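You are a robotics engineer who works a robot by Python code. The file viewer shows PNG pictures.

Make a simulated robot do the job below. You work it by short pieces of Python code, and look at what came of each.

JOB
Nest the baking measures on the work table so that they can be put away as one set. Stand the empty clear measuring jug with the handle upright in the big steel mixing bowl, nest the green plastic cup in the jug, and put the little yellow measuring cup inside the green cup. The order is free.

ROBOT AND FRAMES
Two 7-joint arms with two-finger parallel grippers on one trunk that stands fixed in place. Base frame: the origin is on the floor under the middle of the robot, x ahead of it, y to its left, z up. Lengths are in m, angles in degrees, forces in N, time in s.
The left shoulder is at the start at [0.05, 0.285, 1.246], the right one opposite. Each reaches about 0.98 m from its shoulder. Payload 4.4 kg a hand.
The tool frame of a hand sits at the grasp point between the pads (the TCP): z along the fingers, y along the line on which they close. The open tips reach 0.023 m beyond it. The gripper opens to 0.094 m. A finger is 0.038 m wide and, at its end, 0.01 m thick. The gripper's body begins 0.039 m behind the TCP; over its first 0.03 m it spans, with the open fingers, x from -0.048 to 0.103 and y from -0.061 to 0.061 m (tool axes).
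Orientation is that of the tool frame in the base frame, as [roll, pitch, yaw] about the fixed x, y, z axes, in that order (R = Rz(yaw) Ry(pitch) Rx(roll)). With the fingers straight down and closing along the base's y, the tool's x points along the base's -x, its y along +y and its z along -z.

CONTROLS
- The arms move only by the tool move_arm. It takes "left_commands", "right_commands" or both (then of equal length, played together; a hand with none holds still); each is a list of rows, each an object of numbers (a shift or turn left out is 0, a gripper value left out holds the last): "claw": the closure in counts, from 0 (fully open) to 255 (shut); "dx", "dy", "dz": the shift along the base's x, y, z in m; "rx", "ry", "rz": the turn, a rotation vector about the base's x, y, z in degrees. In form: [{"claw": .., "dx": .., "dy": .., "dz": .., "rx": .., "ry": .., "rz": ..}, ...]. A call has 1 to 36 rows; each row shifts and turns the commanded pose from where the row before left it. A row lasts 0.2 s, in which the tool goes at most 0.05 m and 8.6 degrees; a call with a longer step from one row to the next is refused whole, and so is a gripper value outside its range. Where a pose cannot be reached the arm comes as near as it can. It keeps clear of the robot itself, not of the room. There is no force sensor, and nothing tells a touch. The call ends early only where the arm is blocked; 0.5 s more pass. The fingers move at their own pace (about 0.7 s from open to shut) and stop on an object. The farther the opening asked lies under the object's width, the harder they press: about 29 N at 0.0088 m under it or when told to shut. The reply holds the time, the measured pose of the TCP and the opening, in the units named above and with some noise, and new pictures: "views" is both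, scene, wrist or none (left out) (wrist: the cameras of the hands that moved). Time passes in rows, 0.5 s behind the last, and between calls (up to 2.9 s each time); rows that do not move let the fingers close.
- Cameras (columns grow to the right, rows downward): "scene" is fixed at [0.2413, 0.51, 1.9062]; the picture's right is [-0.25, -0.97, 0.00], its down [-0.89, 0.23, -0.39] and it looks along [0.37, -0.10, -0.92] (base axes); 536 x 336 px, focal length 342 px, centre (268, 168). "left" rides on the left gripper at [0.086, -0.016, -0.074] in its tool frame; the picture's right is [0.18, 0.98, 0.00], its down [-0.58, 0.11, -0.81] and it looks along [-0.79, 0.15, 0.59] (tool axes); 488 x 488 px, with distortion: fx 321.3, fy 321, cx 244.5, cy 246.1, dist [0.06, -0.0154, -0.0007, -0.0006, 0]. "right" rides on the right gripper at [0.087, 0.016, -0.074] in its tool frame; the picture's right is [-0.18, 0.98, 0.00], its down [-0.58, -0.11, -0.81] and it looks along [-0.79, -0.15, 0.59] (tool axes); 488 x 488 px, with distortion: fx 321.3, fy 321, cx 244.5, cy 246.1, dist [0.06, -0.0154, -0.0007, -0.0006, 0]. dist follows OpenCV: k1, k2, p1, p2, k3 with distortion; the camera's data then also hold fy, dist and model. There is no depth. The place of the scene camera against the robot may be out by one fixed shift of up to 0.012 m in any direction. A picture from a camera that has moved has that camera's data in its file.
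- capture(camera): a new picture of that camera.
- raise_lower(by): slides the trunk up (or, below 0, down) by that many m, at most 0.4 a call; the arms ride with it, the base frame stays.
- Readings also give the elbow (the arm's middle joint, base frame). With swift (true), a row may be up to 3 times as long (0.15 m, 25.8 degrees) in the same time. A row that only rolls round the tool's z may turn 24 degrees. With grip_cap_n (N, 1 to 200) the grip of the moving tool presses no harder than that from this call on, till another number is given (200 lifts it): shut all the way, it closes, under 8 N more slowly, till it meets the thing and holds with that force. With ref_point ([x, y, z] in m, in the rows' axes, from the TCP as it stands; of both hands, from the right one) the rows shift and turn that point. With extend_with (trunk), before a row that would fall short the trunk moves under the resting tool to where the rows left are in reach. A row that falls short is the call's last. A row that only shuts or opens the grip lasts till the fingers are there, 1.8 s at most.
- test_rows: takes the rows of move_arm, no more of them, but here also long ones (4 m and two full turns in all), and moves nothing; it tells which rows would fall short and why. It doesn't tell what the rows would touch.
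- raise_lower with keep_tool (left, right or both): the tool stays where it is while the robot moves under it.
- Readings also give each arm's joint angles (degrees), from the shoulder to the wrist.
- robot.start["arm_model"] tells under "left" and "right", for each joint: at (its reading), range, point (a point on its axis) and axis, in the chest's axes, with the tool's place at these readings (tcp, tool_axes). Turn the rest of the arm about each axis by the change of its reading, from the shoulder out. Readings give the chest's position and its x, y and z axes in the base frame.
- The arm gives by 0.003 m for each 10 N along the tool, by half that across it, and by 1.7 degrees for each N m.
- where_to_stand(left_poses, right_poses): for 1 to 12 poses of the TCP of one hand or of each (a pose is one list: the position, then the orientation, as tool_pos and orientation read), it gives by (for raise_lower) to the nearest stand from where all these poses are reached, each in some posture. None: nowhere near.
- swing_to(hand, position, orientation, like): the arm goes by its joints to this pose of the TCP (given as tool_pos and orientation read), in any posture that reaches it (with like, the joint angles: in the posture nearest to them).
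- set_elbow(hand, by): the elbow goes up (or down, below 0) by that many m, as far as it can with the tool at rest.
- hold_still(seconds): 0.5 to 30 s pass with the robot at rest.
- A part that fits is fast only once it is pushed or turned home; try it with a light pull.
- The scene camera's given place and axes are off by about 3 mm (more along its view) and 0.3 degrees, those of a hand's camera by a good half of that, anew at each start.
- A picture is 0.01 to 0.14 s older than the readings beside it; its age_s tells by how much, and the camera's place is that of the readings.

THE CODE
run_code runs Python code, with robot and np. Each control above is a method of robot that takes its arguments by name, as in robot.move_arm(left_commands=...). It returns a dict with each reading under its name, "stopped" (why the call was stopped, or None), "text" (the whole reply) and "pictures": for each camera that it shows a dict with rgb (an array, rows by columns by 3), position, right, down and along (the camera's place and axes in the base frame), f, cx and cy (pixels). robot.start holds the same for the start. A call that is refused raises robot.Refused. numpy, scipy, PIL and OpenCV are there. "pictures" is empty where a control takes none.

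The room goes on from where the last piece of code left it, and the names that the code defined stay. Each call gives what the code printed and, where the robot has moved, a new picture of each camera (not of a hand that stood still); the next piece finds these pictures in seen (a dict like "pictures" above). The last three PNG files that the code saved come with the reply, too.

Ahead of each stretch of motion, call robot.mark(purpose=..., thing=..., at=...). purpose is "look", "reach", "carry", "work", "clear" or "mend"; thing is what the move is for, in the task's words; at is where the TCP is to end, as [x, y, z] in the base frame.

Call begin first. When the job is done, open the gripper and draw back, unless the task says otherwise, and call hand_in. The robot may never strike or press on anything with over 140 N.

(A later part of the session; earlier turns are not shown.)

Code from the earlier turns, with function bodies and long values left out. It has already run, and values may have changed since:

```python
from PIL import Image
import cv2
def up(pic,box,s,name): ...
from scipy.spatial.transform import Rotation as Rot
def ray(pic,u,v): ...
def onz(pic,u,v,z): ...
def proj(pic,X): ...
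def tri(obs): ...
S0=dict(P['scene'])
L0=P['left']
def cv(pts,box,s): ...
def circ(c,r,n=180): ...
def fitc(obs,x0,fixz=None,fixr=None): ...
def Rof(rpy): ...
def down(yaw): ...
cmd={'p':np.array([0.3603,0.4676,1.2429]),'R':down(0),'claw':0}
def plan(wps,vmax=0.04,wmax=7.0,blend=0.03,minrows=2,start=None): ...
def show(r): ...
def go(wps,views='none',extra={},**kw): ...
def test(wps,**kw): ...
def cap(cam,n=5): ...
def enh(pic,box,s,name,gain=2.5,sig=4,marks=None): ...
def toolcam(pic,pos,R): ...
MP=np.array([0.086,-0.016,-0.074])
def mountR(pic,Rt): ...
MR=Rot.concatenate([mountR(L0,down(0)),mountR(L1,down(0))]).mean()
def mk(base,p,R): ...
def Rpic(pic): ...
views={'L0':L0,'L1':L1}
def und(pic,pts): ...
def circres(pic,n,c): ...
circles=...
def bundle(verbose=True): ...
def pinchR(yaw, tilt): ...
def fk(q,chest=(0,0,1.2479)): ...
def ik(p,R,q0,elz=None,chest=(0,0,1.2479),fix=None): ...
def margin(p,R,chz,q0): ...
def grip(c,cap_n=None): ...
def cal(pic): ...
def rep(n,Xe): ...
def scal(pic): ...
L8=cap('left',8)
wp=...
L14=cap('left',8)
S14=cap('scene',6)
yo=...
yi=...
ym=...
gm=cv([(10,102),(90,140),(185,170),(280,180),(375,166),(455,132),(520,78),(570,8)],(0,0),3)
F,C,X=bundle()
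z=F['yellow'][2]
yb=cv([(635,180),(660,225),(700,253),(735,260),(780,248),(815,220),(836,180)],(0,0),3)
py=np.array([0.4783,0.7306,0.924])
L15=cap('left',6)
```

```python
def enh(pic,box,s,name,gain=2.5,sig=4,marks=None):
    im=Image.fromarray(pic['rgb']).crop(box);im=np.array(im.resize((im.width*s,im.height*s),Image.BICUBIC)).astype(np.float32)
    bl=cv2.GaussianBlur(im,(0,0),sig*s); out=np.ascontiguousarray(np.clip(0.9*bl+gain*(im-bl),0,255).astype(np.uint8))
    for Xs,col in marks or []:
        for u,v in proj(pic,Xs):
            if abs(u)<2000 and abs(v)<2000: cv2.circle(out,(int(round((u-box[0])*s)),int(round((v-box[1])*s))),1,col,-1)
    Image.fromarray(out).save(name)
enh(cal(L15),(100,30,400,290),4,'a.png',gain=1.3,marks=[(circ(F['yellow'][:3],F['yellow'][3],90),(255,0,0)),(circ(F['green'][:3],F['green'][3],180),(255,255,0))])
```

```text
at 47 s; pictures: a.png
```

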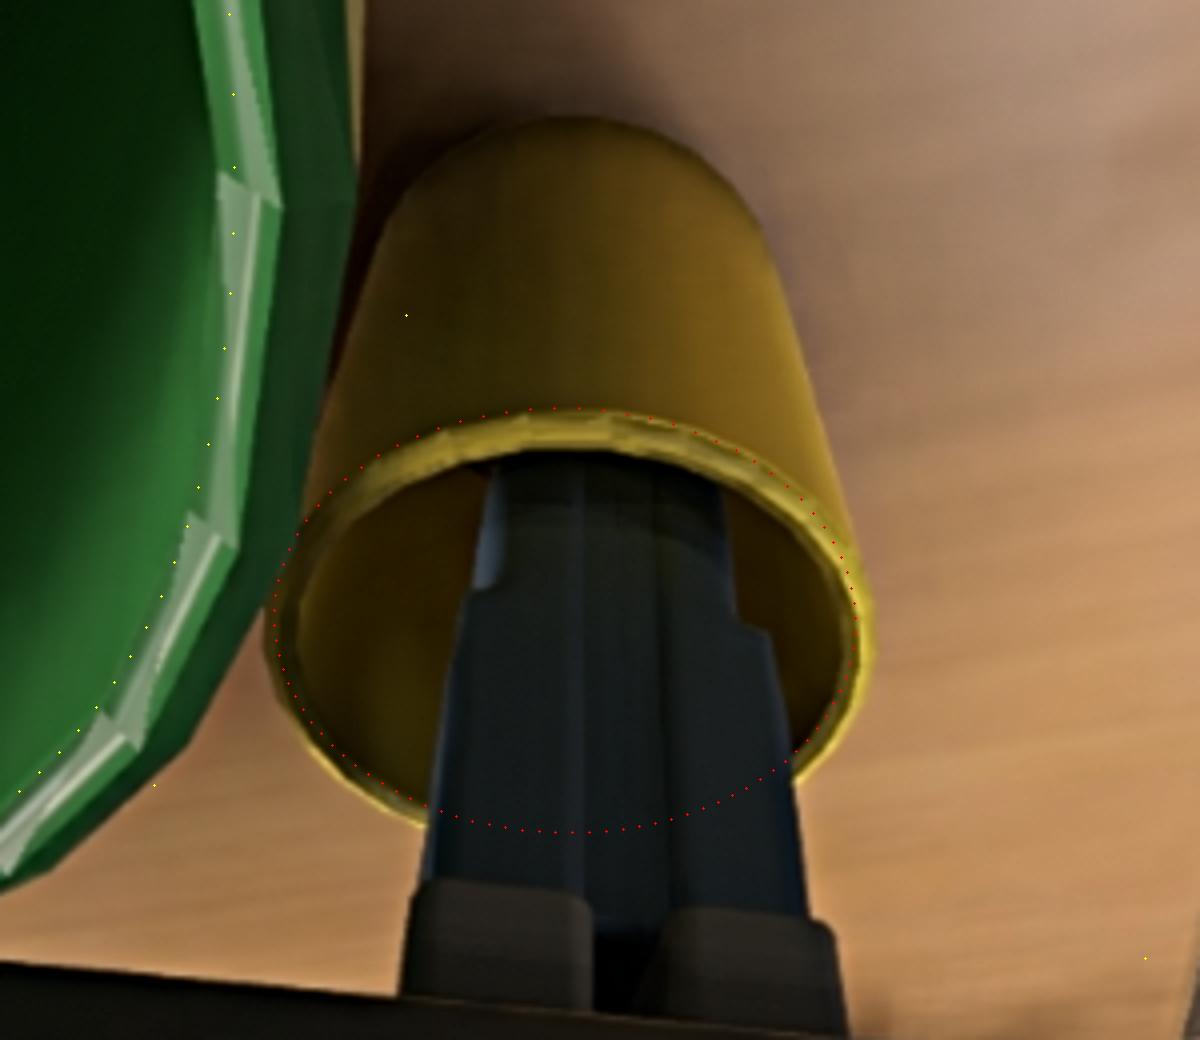

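```python
ym15=cv([(570,431),(680,447),(770,492),(835,560),(860,640),(845,715),(805,768),(415,815),(340,768),(290,695),(282,620),(320,535),(390,475),(470,441)],(100,30),4)
gm15=cv([(228,0),(250,190),(238,370),(213,530),(170,640),(118,730),(5,860)],(100,30),4)
views['L15']=L15;circles['yellow'][1]['L15']=ym15;circles['green'][1]['L15']=gm15
F,C,X=bundle(False);print(F['yellow'].round(4),F['green'].round(4),(X[6:9]*1000).round(1))
Tc=mk(L0,cmd['p']+cmd['R'].apply(MP+X[6:9]),cmd['R']*MR*Rot.from_rotvec(X[9:12]))
c,e=fitc([(Tc,ym15)],F['yellow'],fixr=F['yellow'][3]);print('yellow rel TCP (base axes) mm',((c[:3]-cmd['p'])*1000).round(1),e)
c,e=fitc([(Tc,gm15)],F['green'],fixr=F['green'][3]);print('green rel TCP',((c[:3]-cmd['p'])*1000).round(1),e)
```

```text
[0.4785 0.7308 0.9132 0.0264] [0.4294 0.6542 0.9735 0.0366] [-0.9  0.6  0.9]
yellow rel TCP (base axes) mm [ -0.2  -0.6 -11.3] 0.37
green rel TCP [-49.3 -77.4  49.4] 0.96
at 47 s; pictures: none, as the robot has not moved
```

```python
r=grip(196,14)
L16=cap('left',3)
pg=np.array([0.4292,0.6536,0.9365])
robot.mark(purpose='carry',thing='little yellow measuring cup',at=pg.round(3).tolist())
r=go([(py+[0,0,0.03],None,None)],vmax=0.02)
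L17=cap('left',3)
enh(L16,(100,30,400,290),3,'a.png',gain=1.3);enh(L17,(100,30,400,290),3,'b.png',gain=1.3)
```

```text
t 52.5 stopped None pos [0.4768, 0.7304, 0.9242] ori [-179.9, 0.2, -160.0] gap 0.0142 
 joints [-38.0, 92.0, 41.9, 87.7, 91.5, -93.7, 19.1] elbow [0.0801, 0.7025, 1.0568] chest [0.0004, -0.0001, 1.045]
 err mm [-1.5 -0.2  0.2] deg [-0.03 -0.22 -0.  ]
t 53.8 stopped None pos [0.4769, 0.7311, 0.9547] ori [-179.9, 0.2, -159.9] gap 0.0143 
 joints [-35.6, 92.6, 43.0, 87.3, 91.8, -97.2, 19.2] elbow [0.083, 0.7021, 1.0634] chest [0.0004, -0.0001, 1.045]
 err mm [-1.4  0.5  0.7] deg [-0.03 -0.22  0.1 ]
at 54 s; pictures: scene, left, a.png, b.png
```

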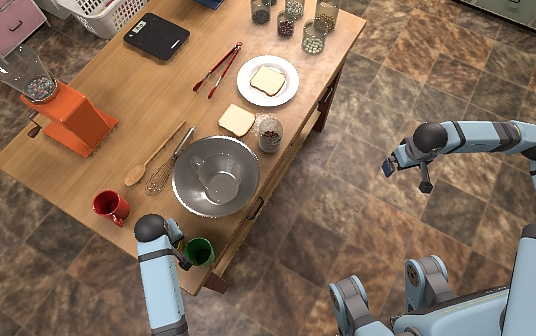

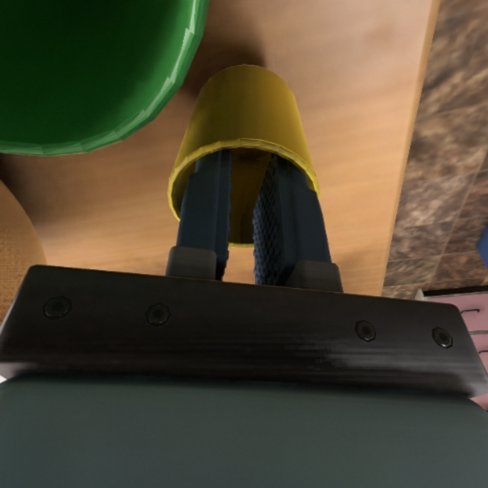

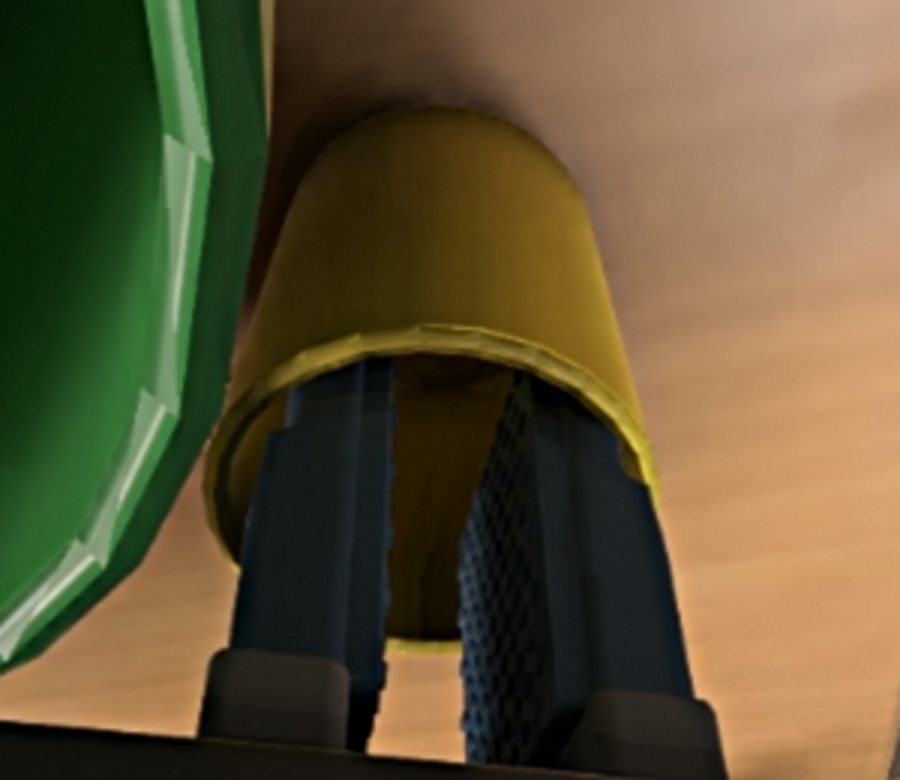

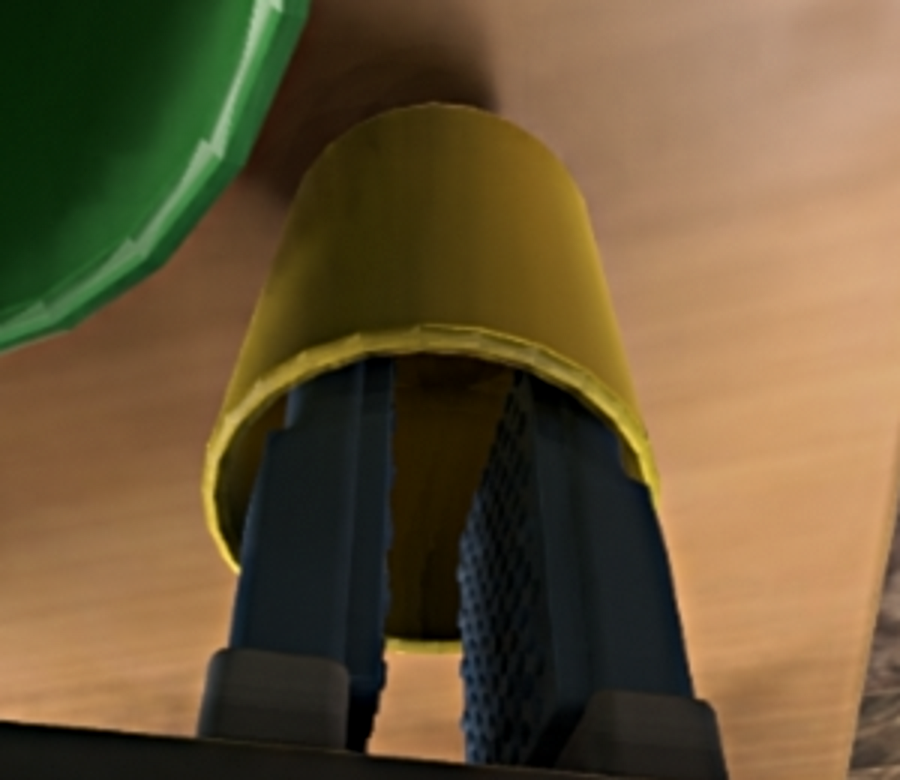

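```python
ym17=cv([(440,339),(530,356),(595,400),(640,455),(235,560),(215,490),(228,435),(280,380),(350,350),(425,647)],(100,30),3)
def tcam(): return mk(L0,cmd['p']+cmd['R'].apply(MP+X[6:9]),cmd['R']*MR*Rot.from_rotvec(X[9:12]))
c,e=fitc([(tcam(),ym17)],[.478,.731,.943,.0264],fixr=0.0264);yoff=c[:3]-cmd['p'];print('yellow rel TCP',(yoff*1000).round(1),e)
pg=np.array([0.4292,0.6536,0.9375])-[yoff[0],yoff[1],0];print(pg)
robot.mark(purpose='carry',thing='little yellow measuring cup',at=pg.round(3).tolist())
wp=[([py[0],py[1],1.066],None,None),([pg[0],pg[1],1.066],None,None),([pg[0],pg[1],1.015],None,None)]
test(wp+[(pg,None,None)])
r=go(wp,vmax=0.028,blend=0.018)
L18=cap('left',5)
enh(cal(L18),(60,0,440,290),4,'a.png',gain=1.3,marks=[(circ(F['green'][:3],F['green'][3],180),(255,0,0))])
```

```text
yellow rel TCP [  1.    0.3 -10.8] 0.51
[0.4282 0.6533 0.9375]
11 every row is in reach
t 56.7 stopped None pos [0.4293, 0.6543, 1.0158] ori [-179.9, 0.2, -159.9] gap 0.0144 
 joints [-28.1, 87.1, 49.2, 102.5, 92.1, -110.9, 31.1] elbow [0.0564, 0.7052, 1.0332] chest [0.0003, -0.0005, 1.0462]
 err mm [1.1 1.  0.8] deg [-0.03 -0.22  0.1 ]
at 57 s; pictures: scene, left, a.png
```

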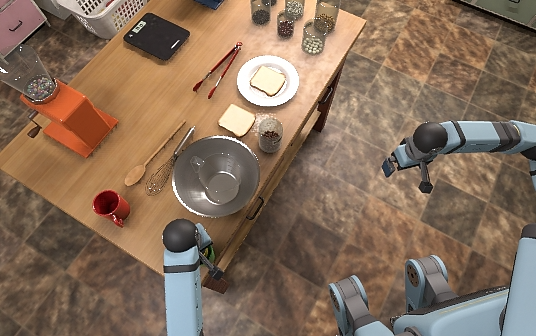

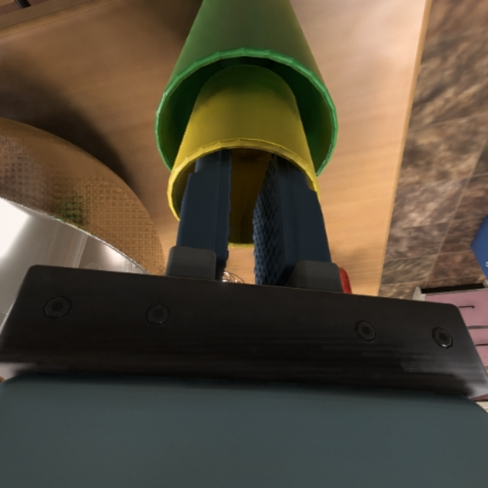

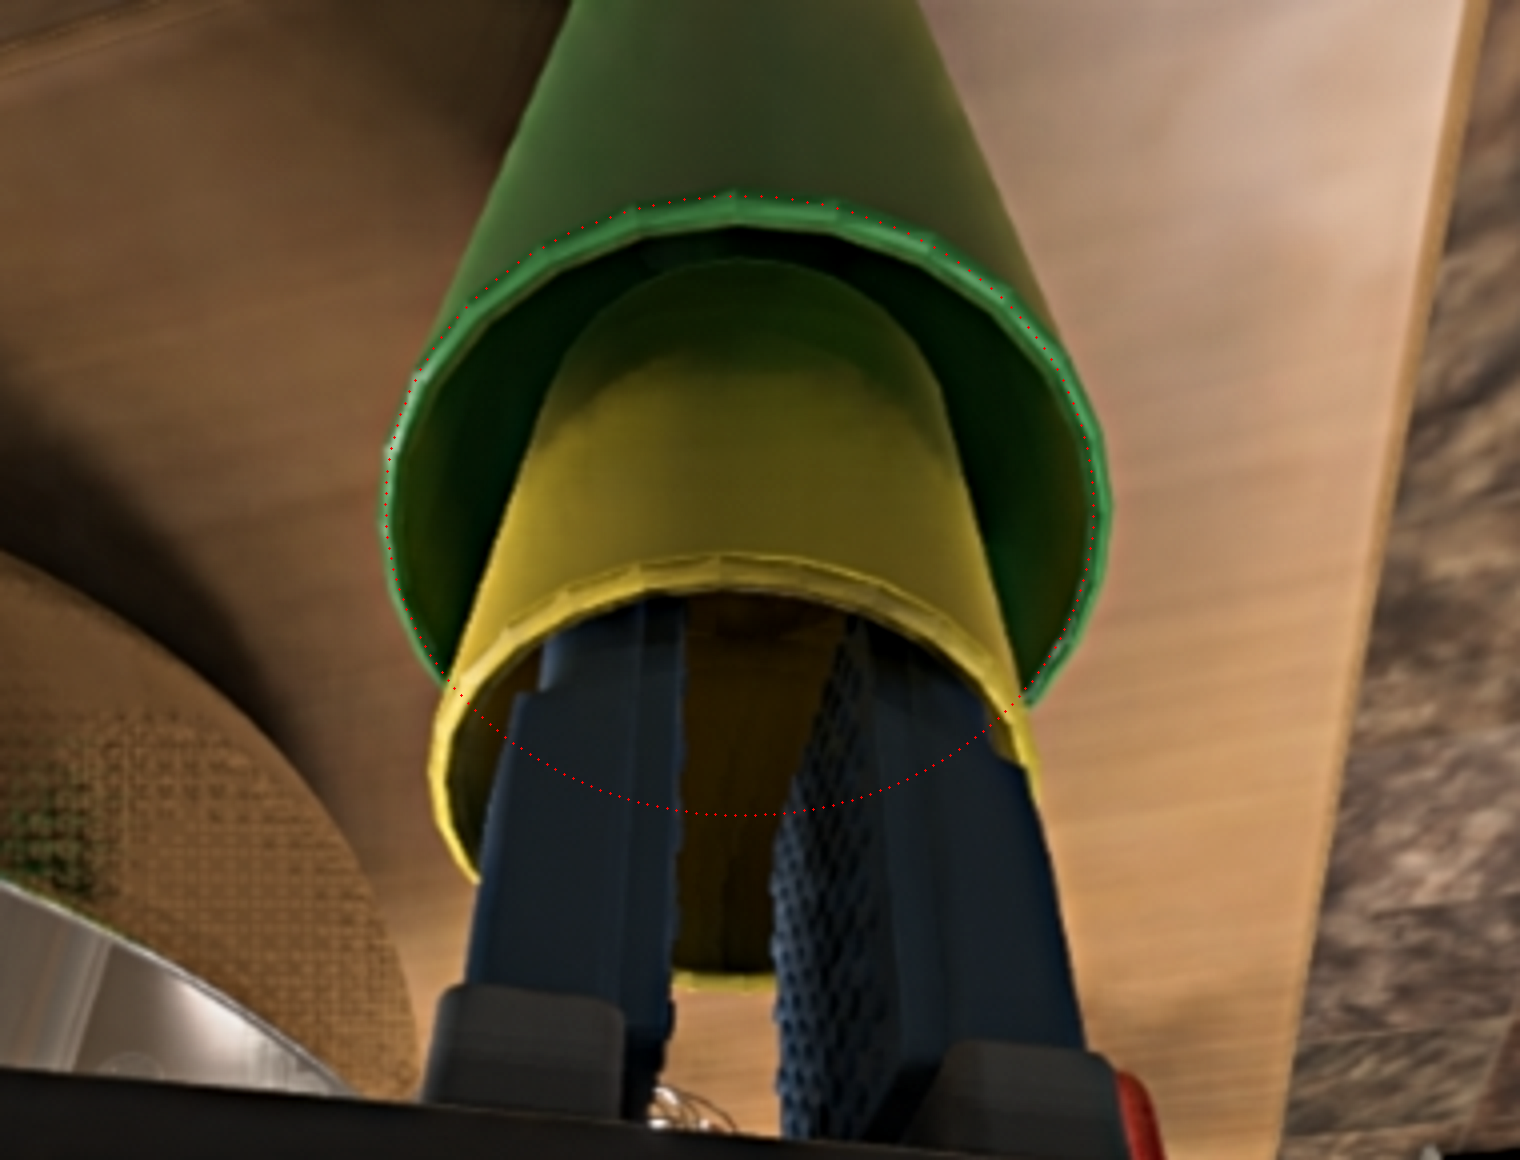

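```python
gm18=cv([(735,210),(835,217),(930,252),(1015,315),(1070,390),(1100,480),(1098,580),(1070,655),(1035,700),(440,675),(400,600),(387,520),(395,440),(425,375),(480,308),(555,255),(640,222)],(60,0),4)
c,e=fitc([(tcam(),gm18)],F['green'],fixr=0.0366);print('green',c,e,'rel',((c[:3]-cmd['p'])*1000).round(1))
c2,e=fitc([(tcam(),gm18)],F['green'],fixz=0.9735);print('green',c2,e)
gc=(c[:2]+c2[:2])/2
pg=np.array([*(gc-yoff[:2]),0.9372]);print(pg)
test([(pg,None,None),([pg[0],pg[1],.98],None,None),([pg[0],pg[1],1.05],None,None),([.47,.635,1.16],None,None),([.628,.555,1.16],None,None),([.628,.555,.99],None,None)],vmax=0.03)
```

```text
green [0.4266 0.6534 0.9742 0.0366] 0.44 rel [ -1.6   0.1 -40.8]
green [0.4271 0.6536 0.9735 0.0368] 0.44
[0.42585 0.6532  0.9372 ]
24 every row is in reach
at 59 s; pictures: scene
```

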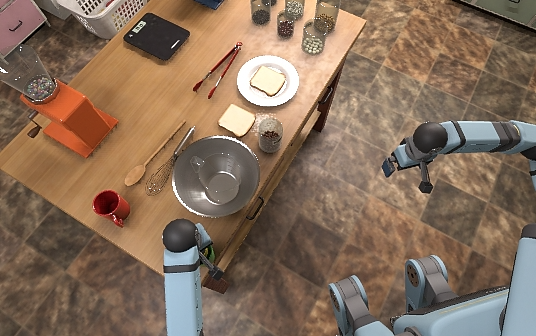

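```python
pg=np.array([0.4268,0.6535,0.9372])
r=go([([pg[0],pg[1],0.99],None,None),(pg,None,None)],vmax=0.02,blend=0.01)
L19=cap('left',5)
enh(cal(L19),(0,0,488,330),3,'a.png',gain=1.3,marks=[(circ([.4285,.654,.9735],.0366,180),(255,0,0))])
```

```text
t 62.5 stopped None pos [0.4281, 0.6549, 0.938] ori [-179.9, 0.1, -160.0] gap 0.0145 
 joints [-36.3, 83.2, 48.6, 105.0, 87.8, -103.0, 30.3] elbow [0.0414, 0.7051, 1.0114] chest [-0.0004, -0.0008, 1.0466]
 err mm [1.3 1.4 0.8] deg [-0.06 -0.13 -0.  ]
at 63 s; pictures: scene, left, a.png
```

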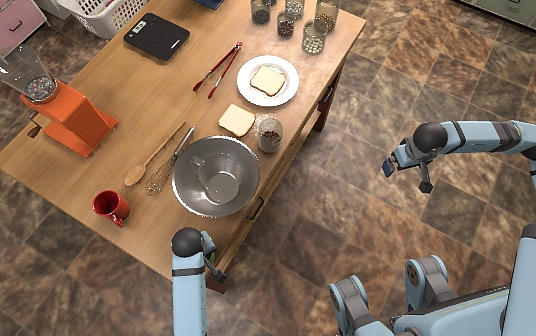

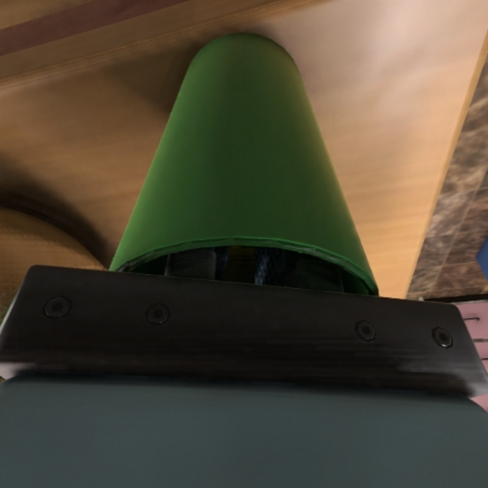

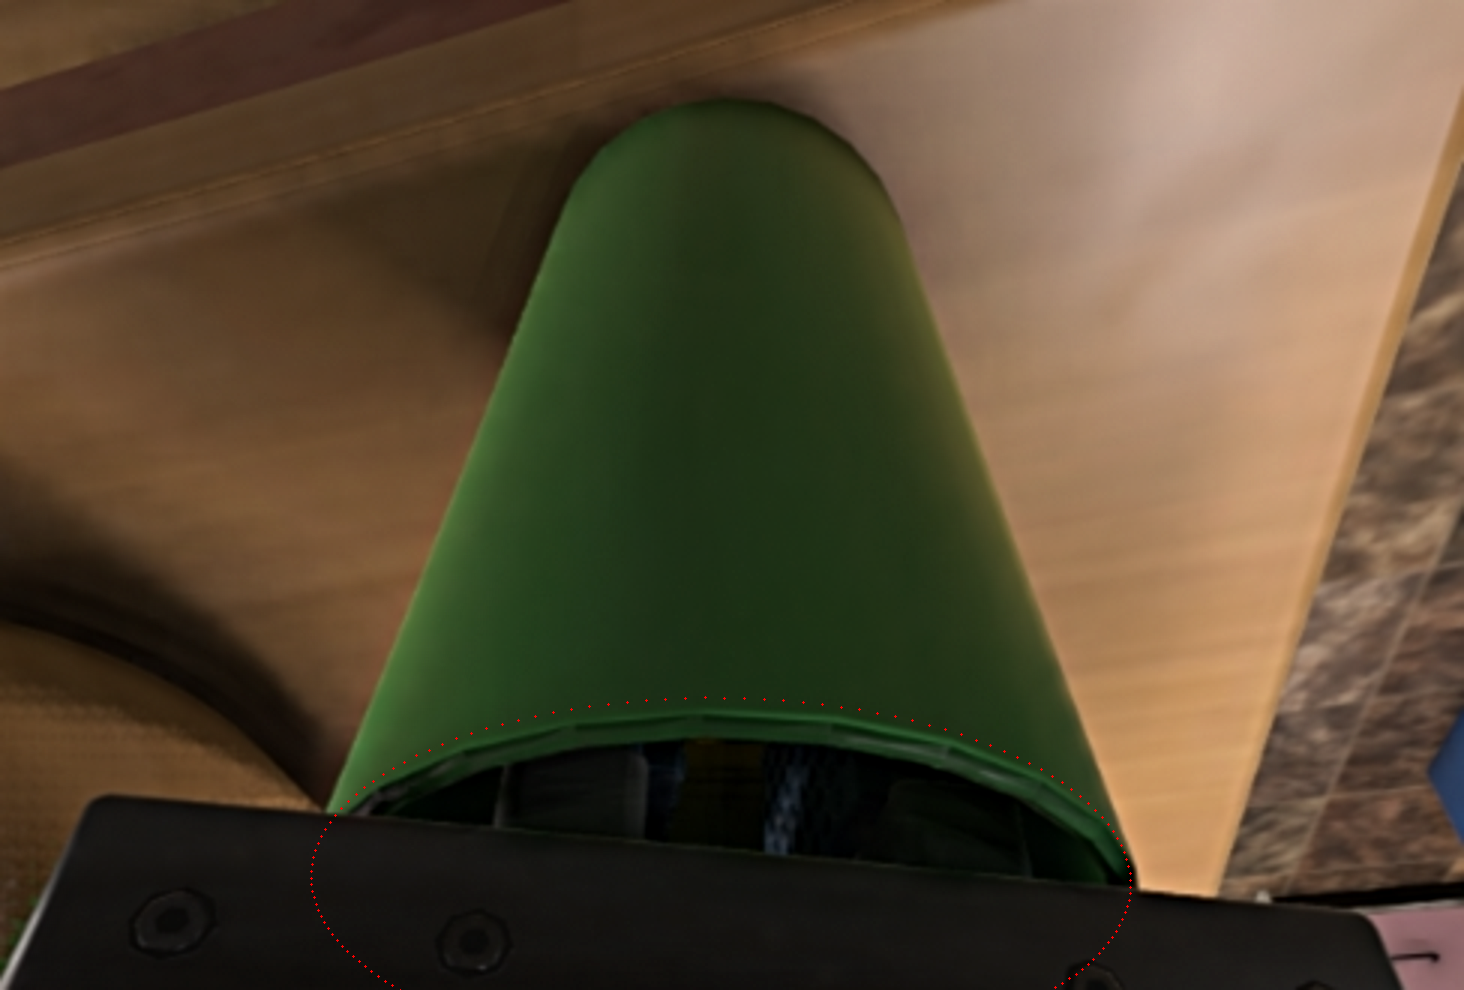

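```python
robot.mark(purpose='clear',thing='little yellow measuring cup',at=pg.round(3).tolist())
r=grip(255)
pgg=np.array([0.4278,0.6532,0.9795])
robot.mark(purpose='reach',thing='green plastic cup',at=pgg.round(3).tolist())
r=go([(pg+[0,0,0.015],None,255),(pgg,None,200)],vmax=0.018,blend=0.005)
L20=cap('left',5)
g=cal(L20);g['rgb']=(255*(L20['rgb']/255)**0.65).astype(np.uint8)
enh(g,(60,0,440,290),4,'a.png',gain=1.3,marks=[(circ([.4285,.654,.9735],.0366,180),(255,0,0))])
```

```text
t 63.8 stopped None pos [0.4281, 0.6549, 0.9382] ori [-179.9, 0.2, -160.0] gap 0.0002 
 joints [-36.3, 83.2, 48.6, 105.0, 87.8, -103.0, 30.3] elbow [0.0414, 0.7051, 1.0114] chest [-0.0004, -0.0008, 1.0466]
 err mm [1.3 1.4 1. ] deg [-0.03 -0.22 -0.  ]
t 65.1 stopped None pos [0.4283, 0.6532, 0.9796] ori [-180.0, 0.0, -159.8] gap 0.02 
 joints [-33.4, 85.2, 50.5, 104.0, 90.1, -107.4, 30.9] elbow [0.0503, 0.7021, 1.023] chest [-0.0004, -0.0008, 1.0466]
 err mm [0.5 0.  0.1] deg [-0.  -0.   0.2]
at 65 s; pictures: scene, left, a.png
```

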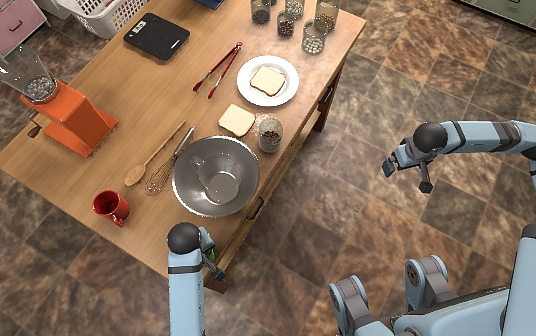

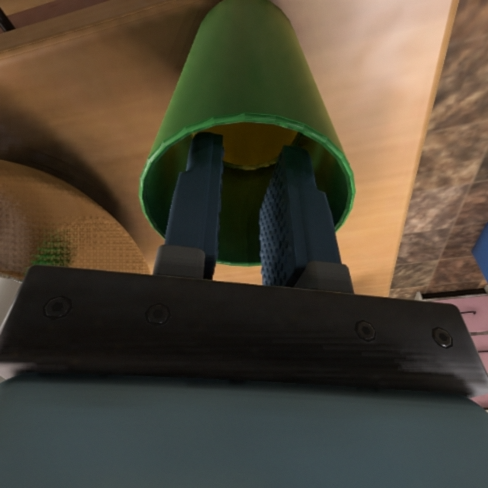

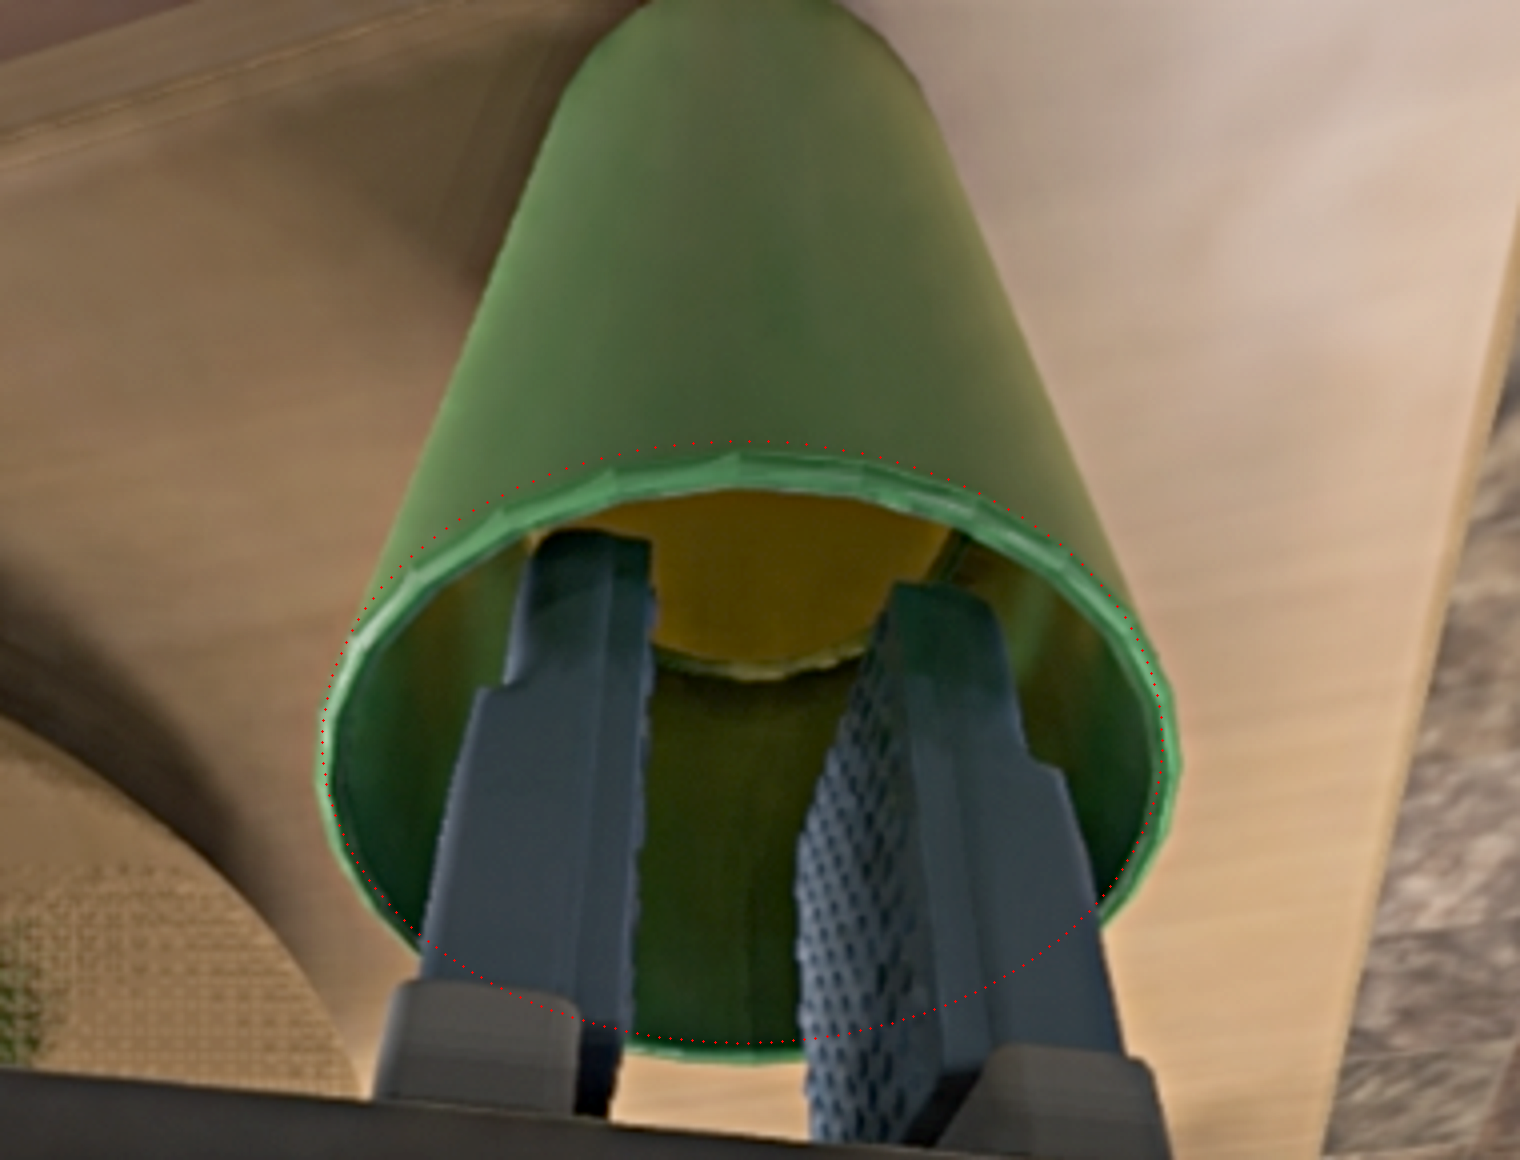

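```python
jS=cv([(437,373),(480,381),(550,460),(305,430),(277,550),(328,613),(395,639),(470,636),(370,380)],(160,100),7)
print('jug now',fitc([(C['S'],jS)],[.63,.552,1.0096,.059],fixz=1.0096))
r=grip(122,18)
pf=np.array([0.6305,0.5535,0.989])
robot.mark(purpose='carry',thing='green plastic cup with the yellow cup in it',at=pf.round(3).tolist())
L21=cap('left',3)
r=go([(pgg+[0,0,0.03],None,None)],vmax=0.02)
L22=cap('left',3)
enh(L21,(60,0,440,290),2,'a.png',gain=1.3);enh(L22,(60,0,440,290),2,'b.png',gain=1.3)
wp=[([.435,.651,1.10],None,None),([.50,.62,1.165],None,None),([pf[0],pf[1],1.16],None,None),([pf[0],pf[1],1.09],None,None)]
test(wp+[(pf,None,None)],vmax=0.033,blend=0.022)
```

```text
jug now (array([0.6277, 0.5504, 1.0096, 0.0592]), 0.46)
t 70.2 stopped None pos [0.4283, 0.6533, 0.9795] ori [-180.0, 0.0, -159.9] gap 0.0395 
 joints [-33.4, 85.2, 50.5, 104.0, 90.1, -107.4, 30.9] elbow [0.0503, 0.7021, 1.023] chest [-0.0004, -0.0008, 1.0466]
 err mm [0.5 0.1 0. ] deg [-0.  -0.   0.1]
t 71.6 stopped None pos [0.4286, 0.6525, 1.0109] ori [-180.0, 0.0, -159.8] gap 0.0395 
 joints [-31.4, 86.8, 51.6, 102.8, 91.7, -110.3, 31.1] elbow [0.0561, 0.7063, 1.0306] chest [-0.0004, -0.0007, 1.0466]
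 err mm [ 0.8 -0.7  1.4] deg [-0.  -0.   0.2]
18 every row is in reach
at 73 s; pictures: scene, left, a.png, b.png
```

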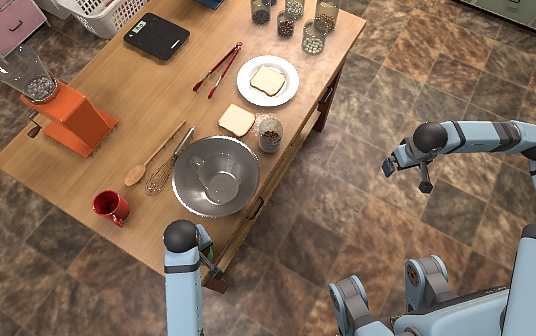

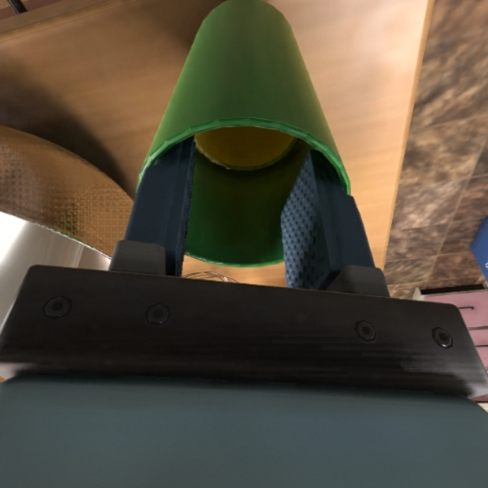

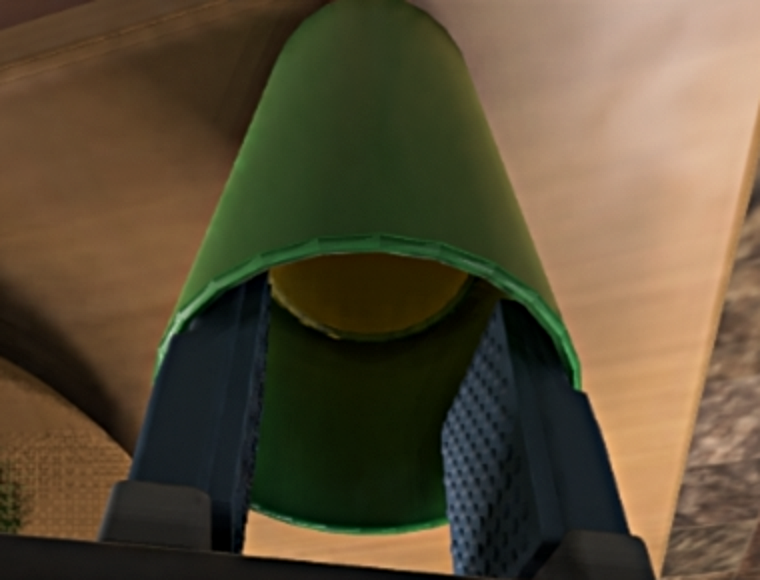

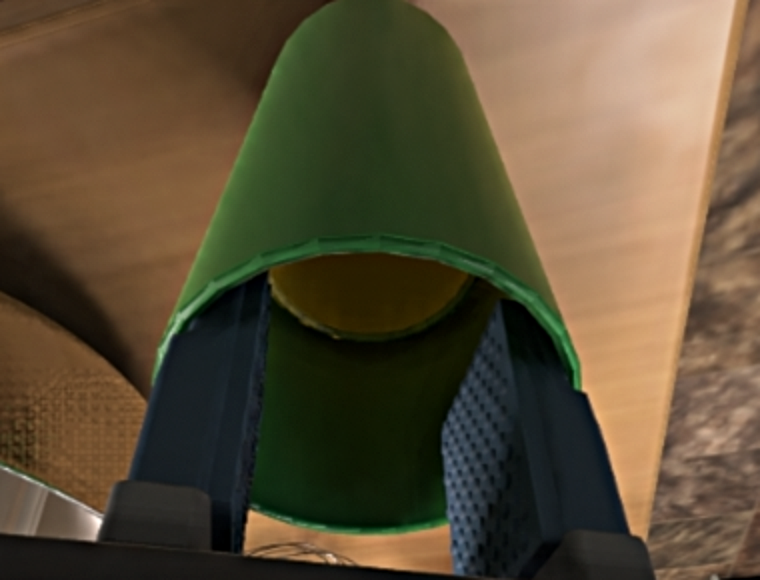

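```python
pf=np.array([0.629,0.553,0.9885])
robot.mark(purpose='carry',thing='green plastic cup with the yellow cup in it',at=pf.round(3).tolist())
wp=[([.435,.651,1.10],None,None),([.50,.62,1.165],None,None),([pf[0],pf[1],1.165],None,None),([pf[0],pf[1],1.008],None,None)]
r=go(wp,vmax=0.03,blend=0.02)
L23=cap('left',5)
enh(cal(L23),(0,0,488,300),3,'a.png',gain=1.6,marks=[(circ([.629,.5515,1.0096],.0598,180),(255,0,0))])
```

```text
t 77.0 stopped None pos [0.629, 0.5544, 1.0087] ori [-180.0, 0.0, -159.8] gap 0.0395 
 joints [-44.4, 124.8, 37.9, 80.9, 115.8, -82.8, 32.8] elbow [0.2378, 0.6229, 1.2122] chest [0.0002, -0.0003, 1.0456]
 err mm [0.  1.4 0.7] deg [-0.  -0.   0.2]
at 77 s; pictures: scene, left, a.png
```

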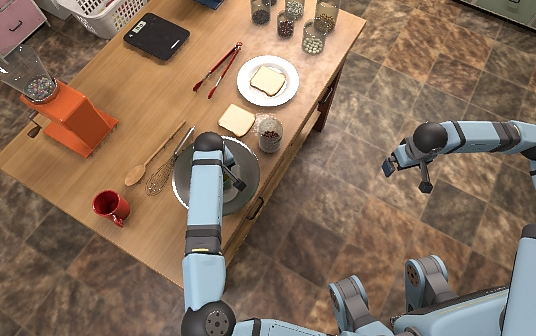

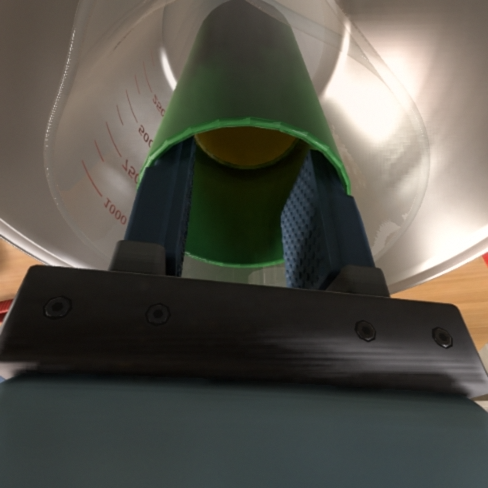

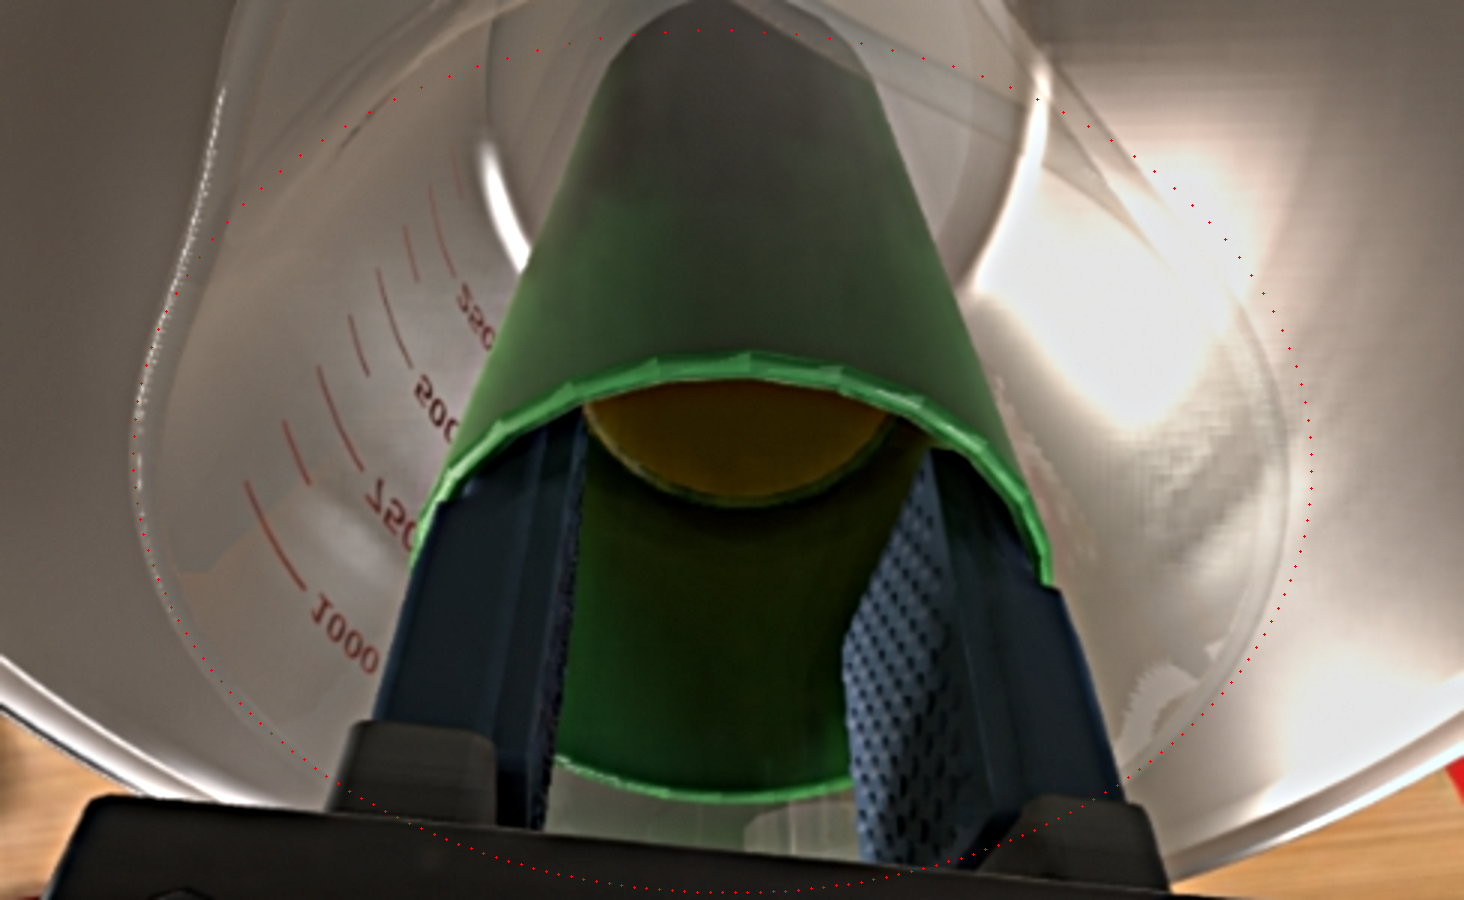

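```python
r=go([([pf[0],pf[1]-0.001,0.9865],None,None)],vmax=0.01)
L24=cap('left',5)
enh(cal(L24),(0,0,488,300),3,'a.png',gain=1.6)
```

```text
t 80.4 stopped None pos [0.629, 0.5522, 0.9907] ori [179.7, 0.5, -159.8] gap 0.0395 
 joints [-45.8, 124.7, 37.4, 81.8, 115.0, -80.5, 33.5] elbow [0.2423, 0.6217, 1.2079] chest [0.0005, -0.0003, 1.0442]
 err mm [0.  0.2 4.2] deg [ 0.45 -0.37  0.2 ]
at 81 s; pictures: scene, left, a.png
```

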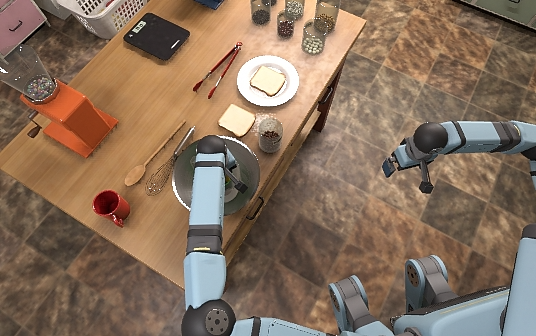

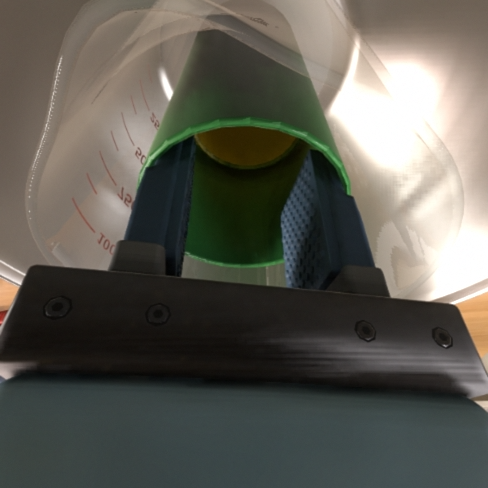

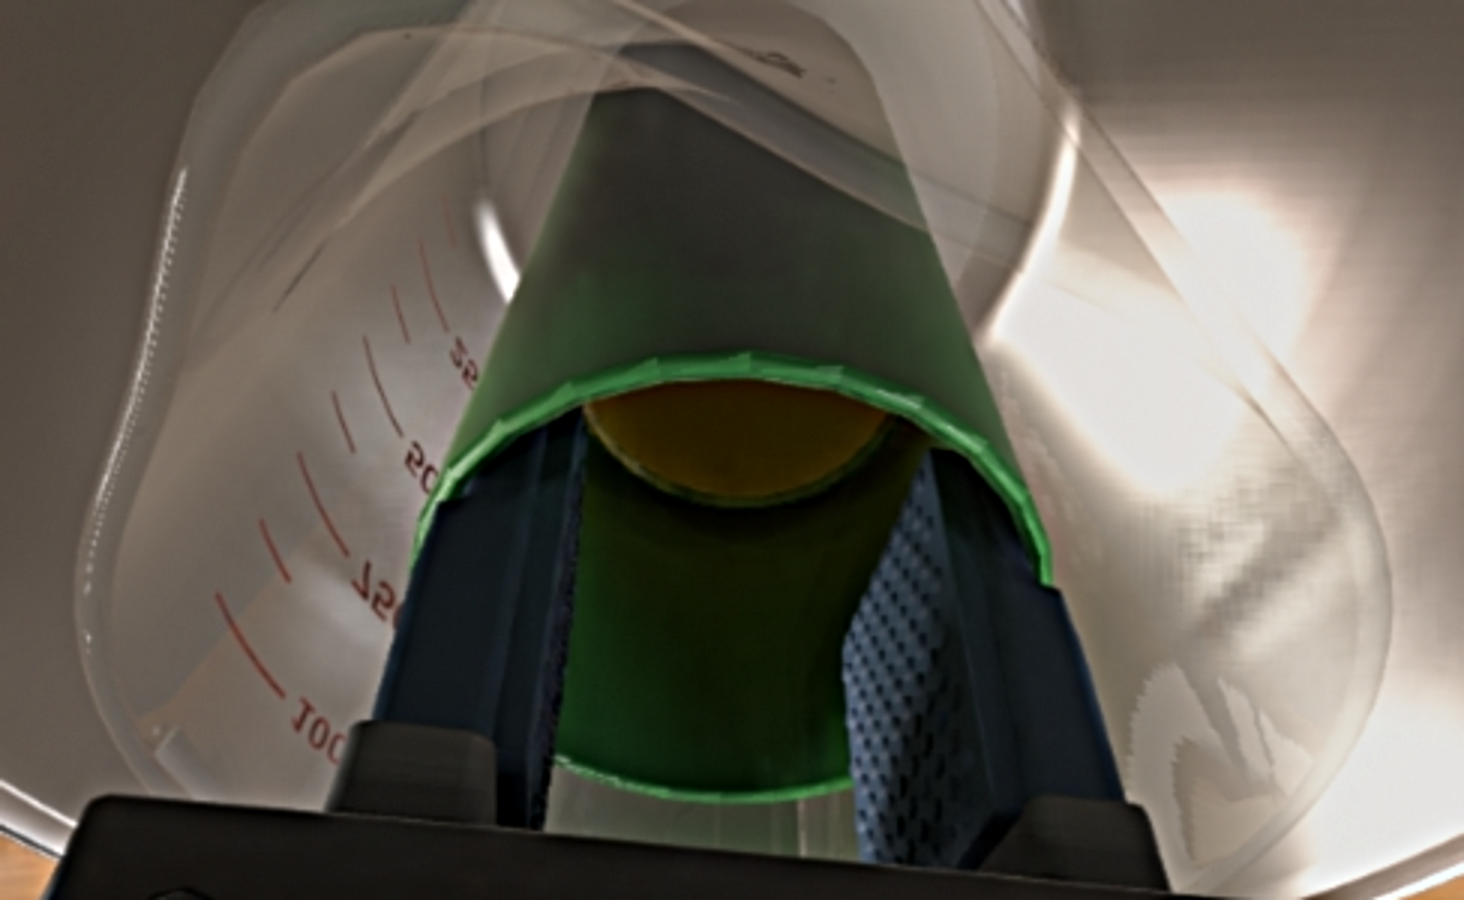

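```python
pe=[0.43,0.45,1.13]
wp=[([pf[0],pf[1]-0.001,1.085],None,190),([0.58,0.527,1.11],None,140),(pe,None,0)]
test(wp,blend=0.02)
robot.mark(purpose='clear',thing='green plastic cup',at=pe)
r=go([(cmd['p']+[0,0,0.004],None,195)],minrows=3)
r=go(wp,vmax=0.04,blend=0.02,extra={'grip_cap_n':200})
Lf=cap('left',6);Sf=cap('scene',8)
up(Sf,(160,100,310,230),7,'a.png');up(Lf,(60,0,440,290),3,'b.png')
a=np.concatenate([S0['rgb'],Sf['rgb']],0);up(a,(0,0,536,672),2,'c.png')
```

```text
11 every row is in reach
t 83.9 stopped None pos [0.6295, 0.5525, 0.9901] ori [179.9, 0.0, -159.8] gap 0.0224 
 joints [-45.8, 124.7, 37.4, 81.6, 115.4, -80.9, 33.2] elbow [0.2423, 0.6217, 1.2079] chest [0.0, 0.0004, 1.0452]
 err mm [ 0.5  0.5 -0.4] deg [0.09 0.03 0.2 ]
t 86.4 stopped None pos [0.4305, 0.4486, 1.1295] ori [179.9, 0.0, -159.9] gap 0.0942 
 joints [-14.7, 112.0, 39.1, 113.8, 119.2, -101.2, 57.1] elbow [0.1047, 0.6704, 1.207] chest [0.0, 0.0005, 1.0456]
 err mm [ 0.5 -1.4 -0.5] deg [0.09 0.03 0.1 ]
at 86 s; pictures: scene, left, a.png, b.png, c.png
```

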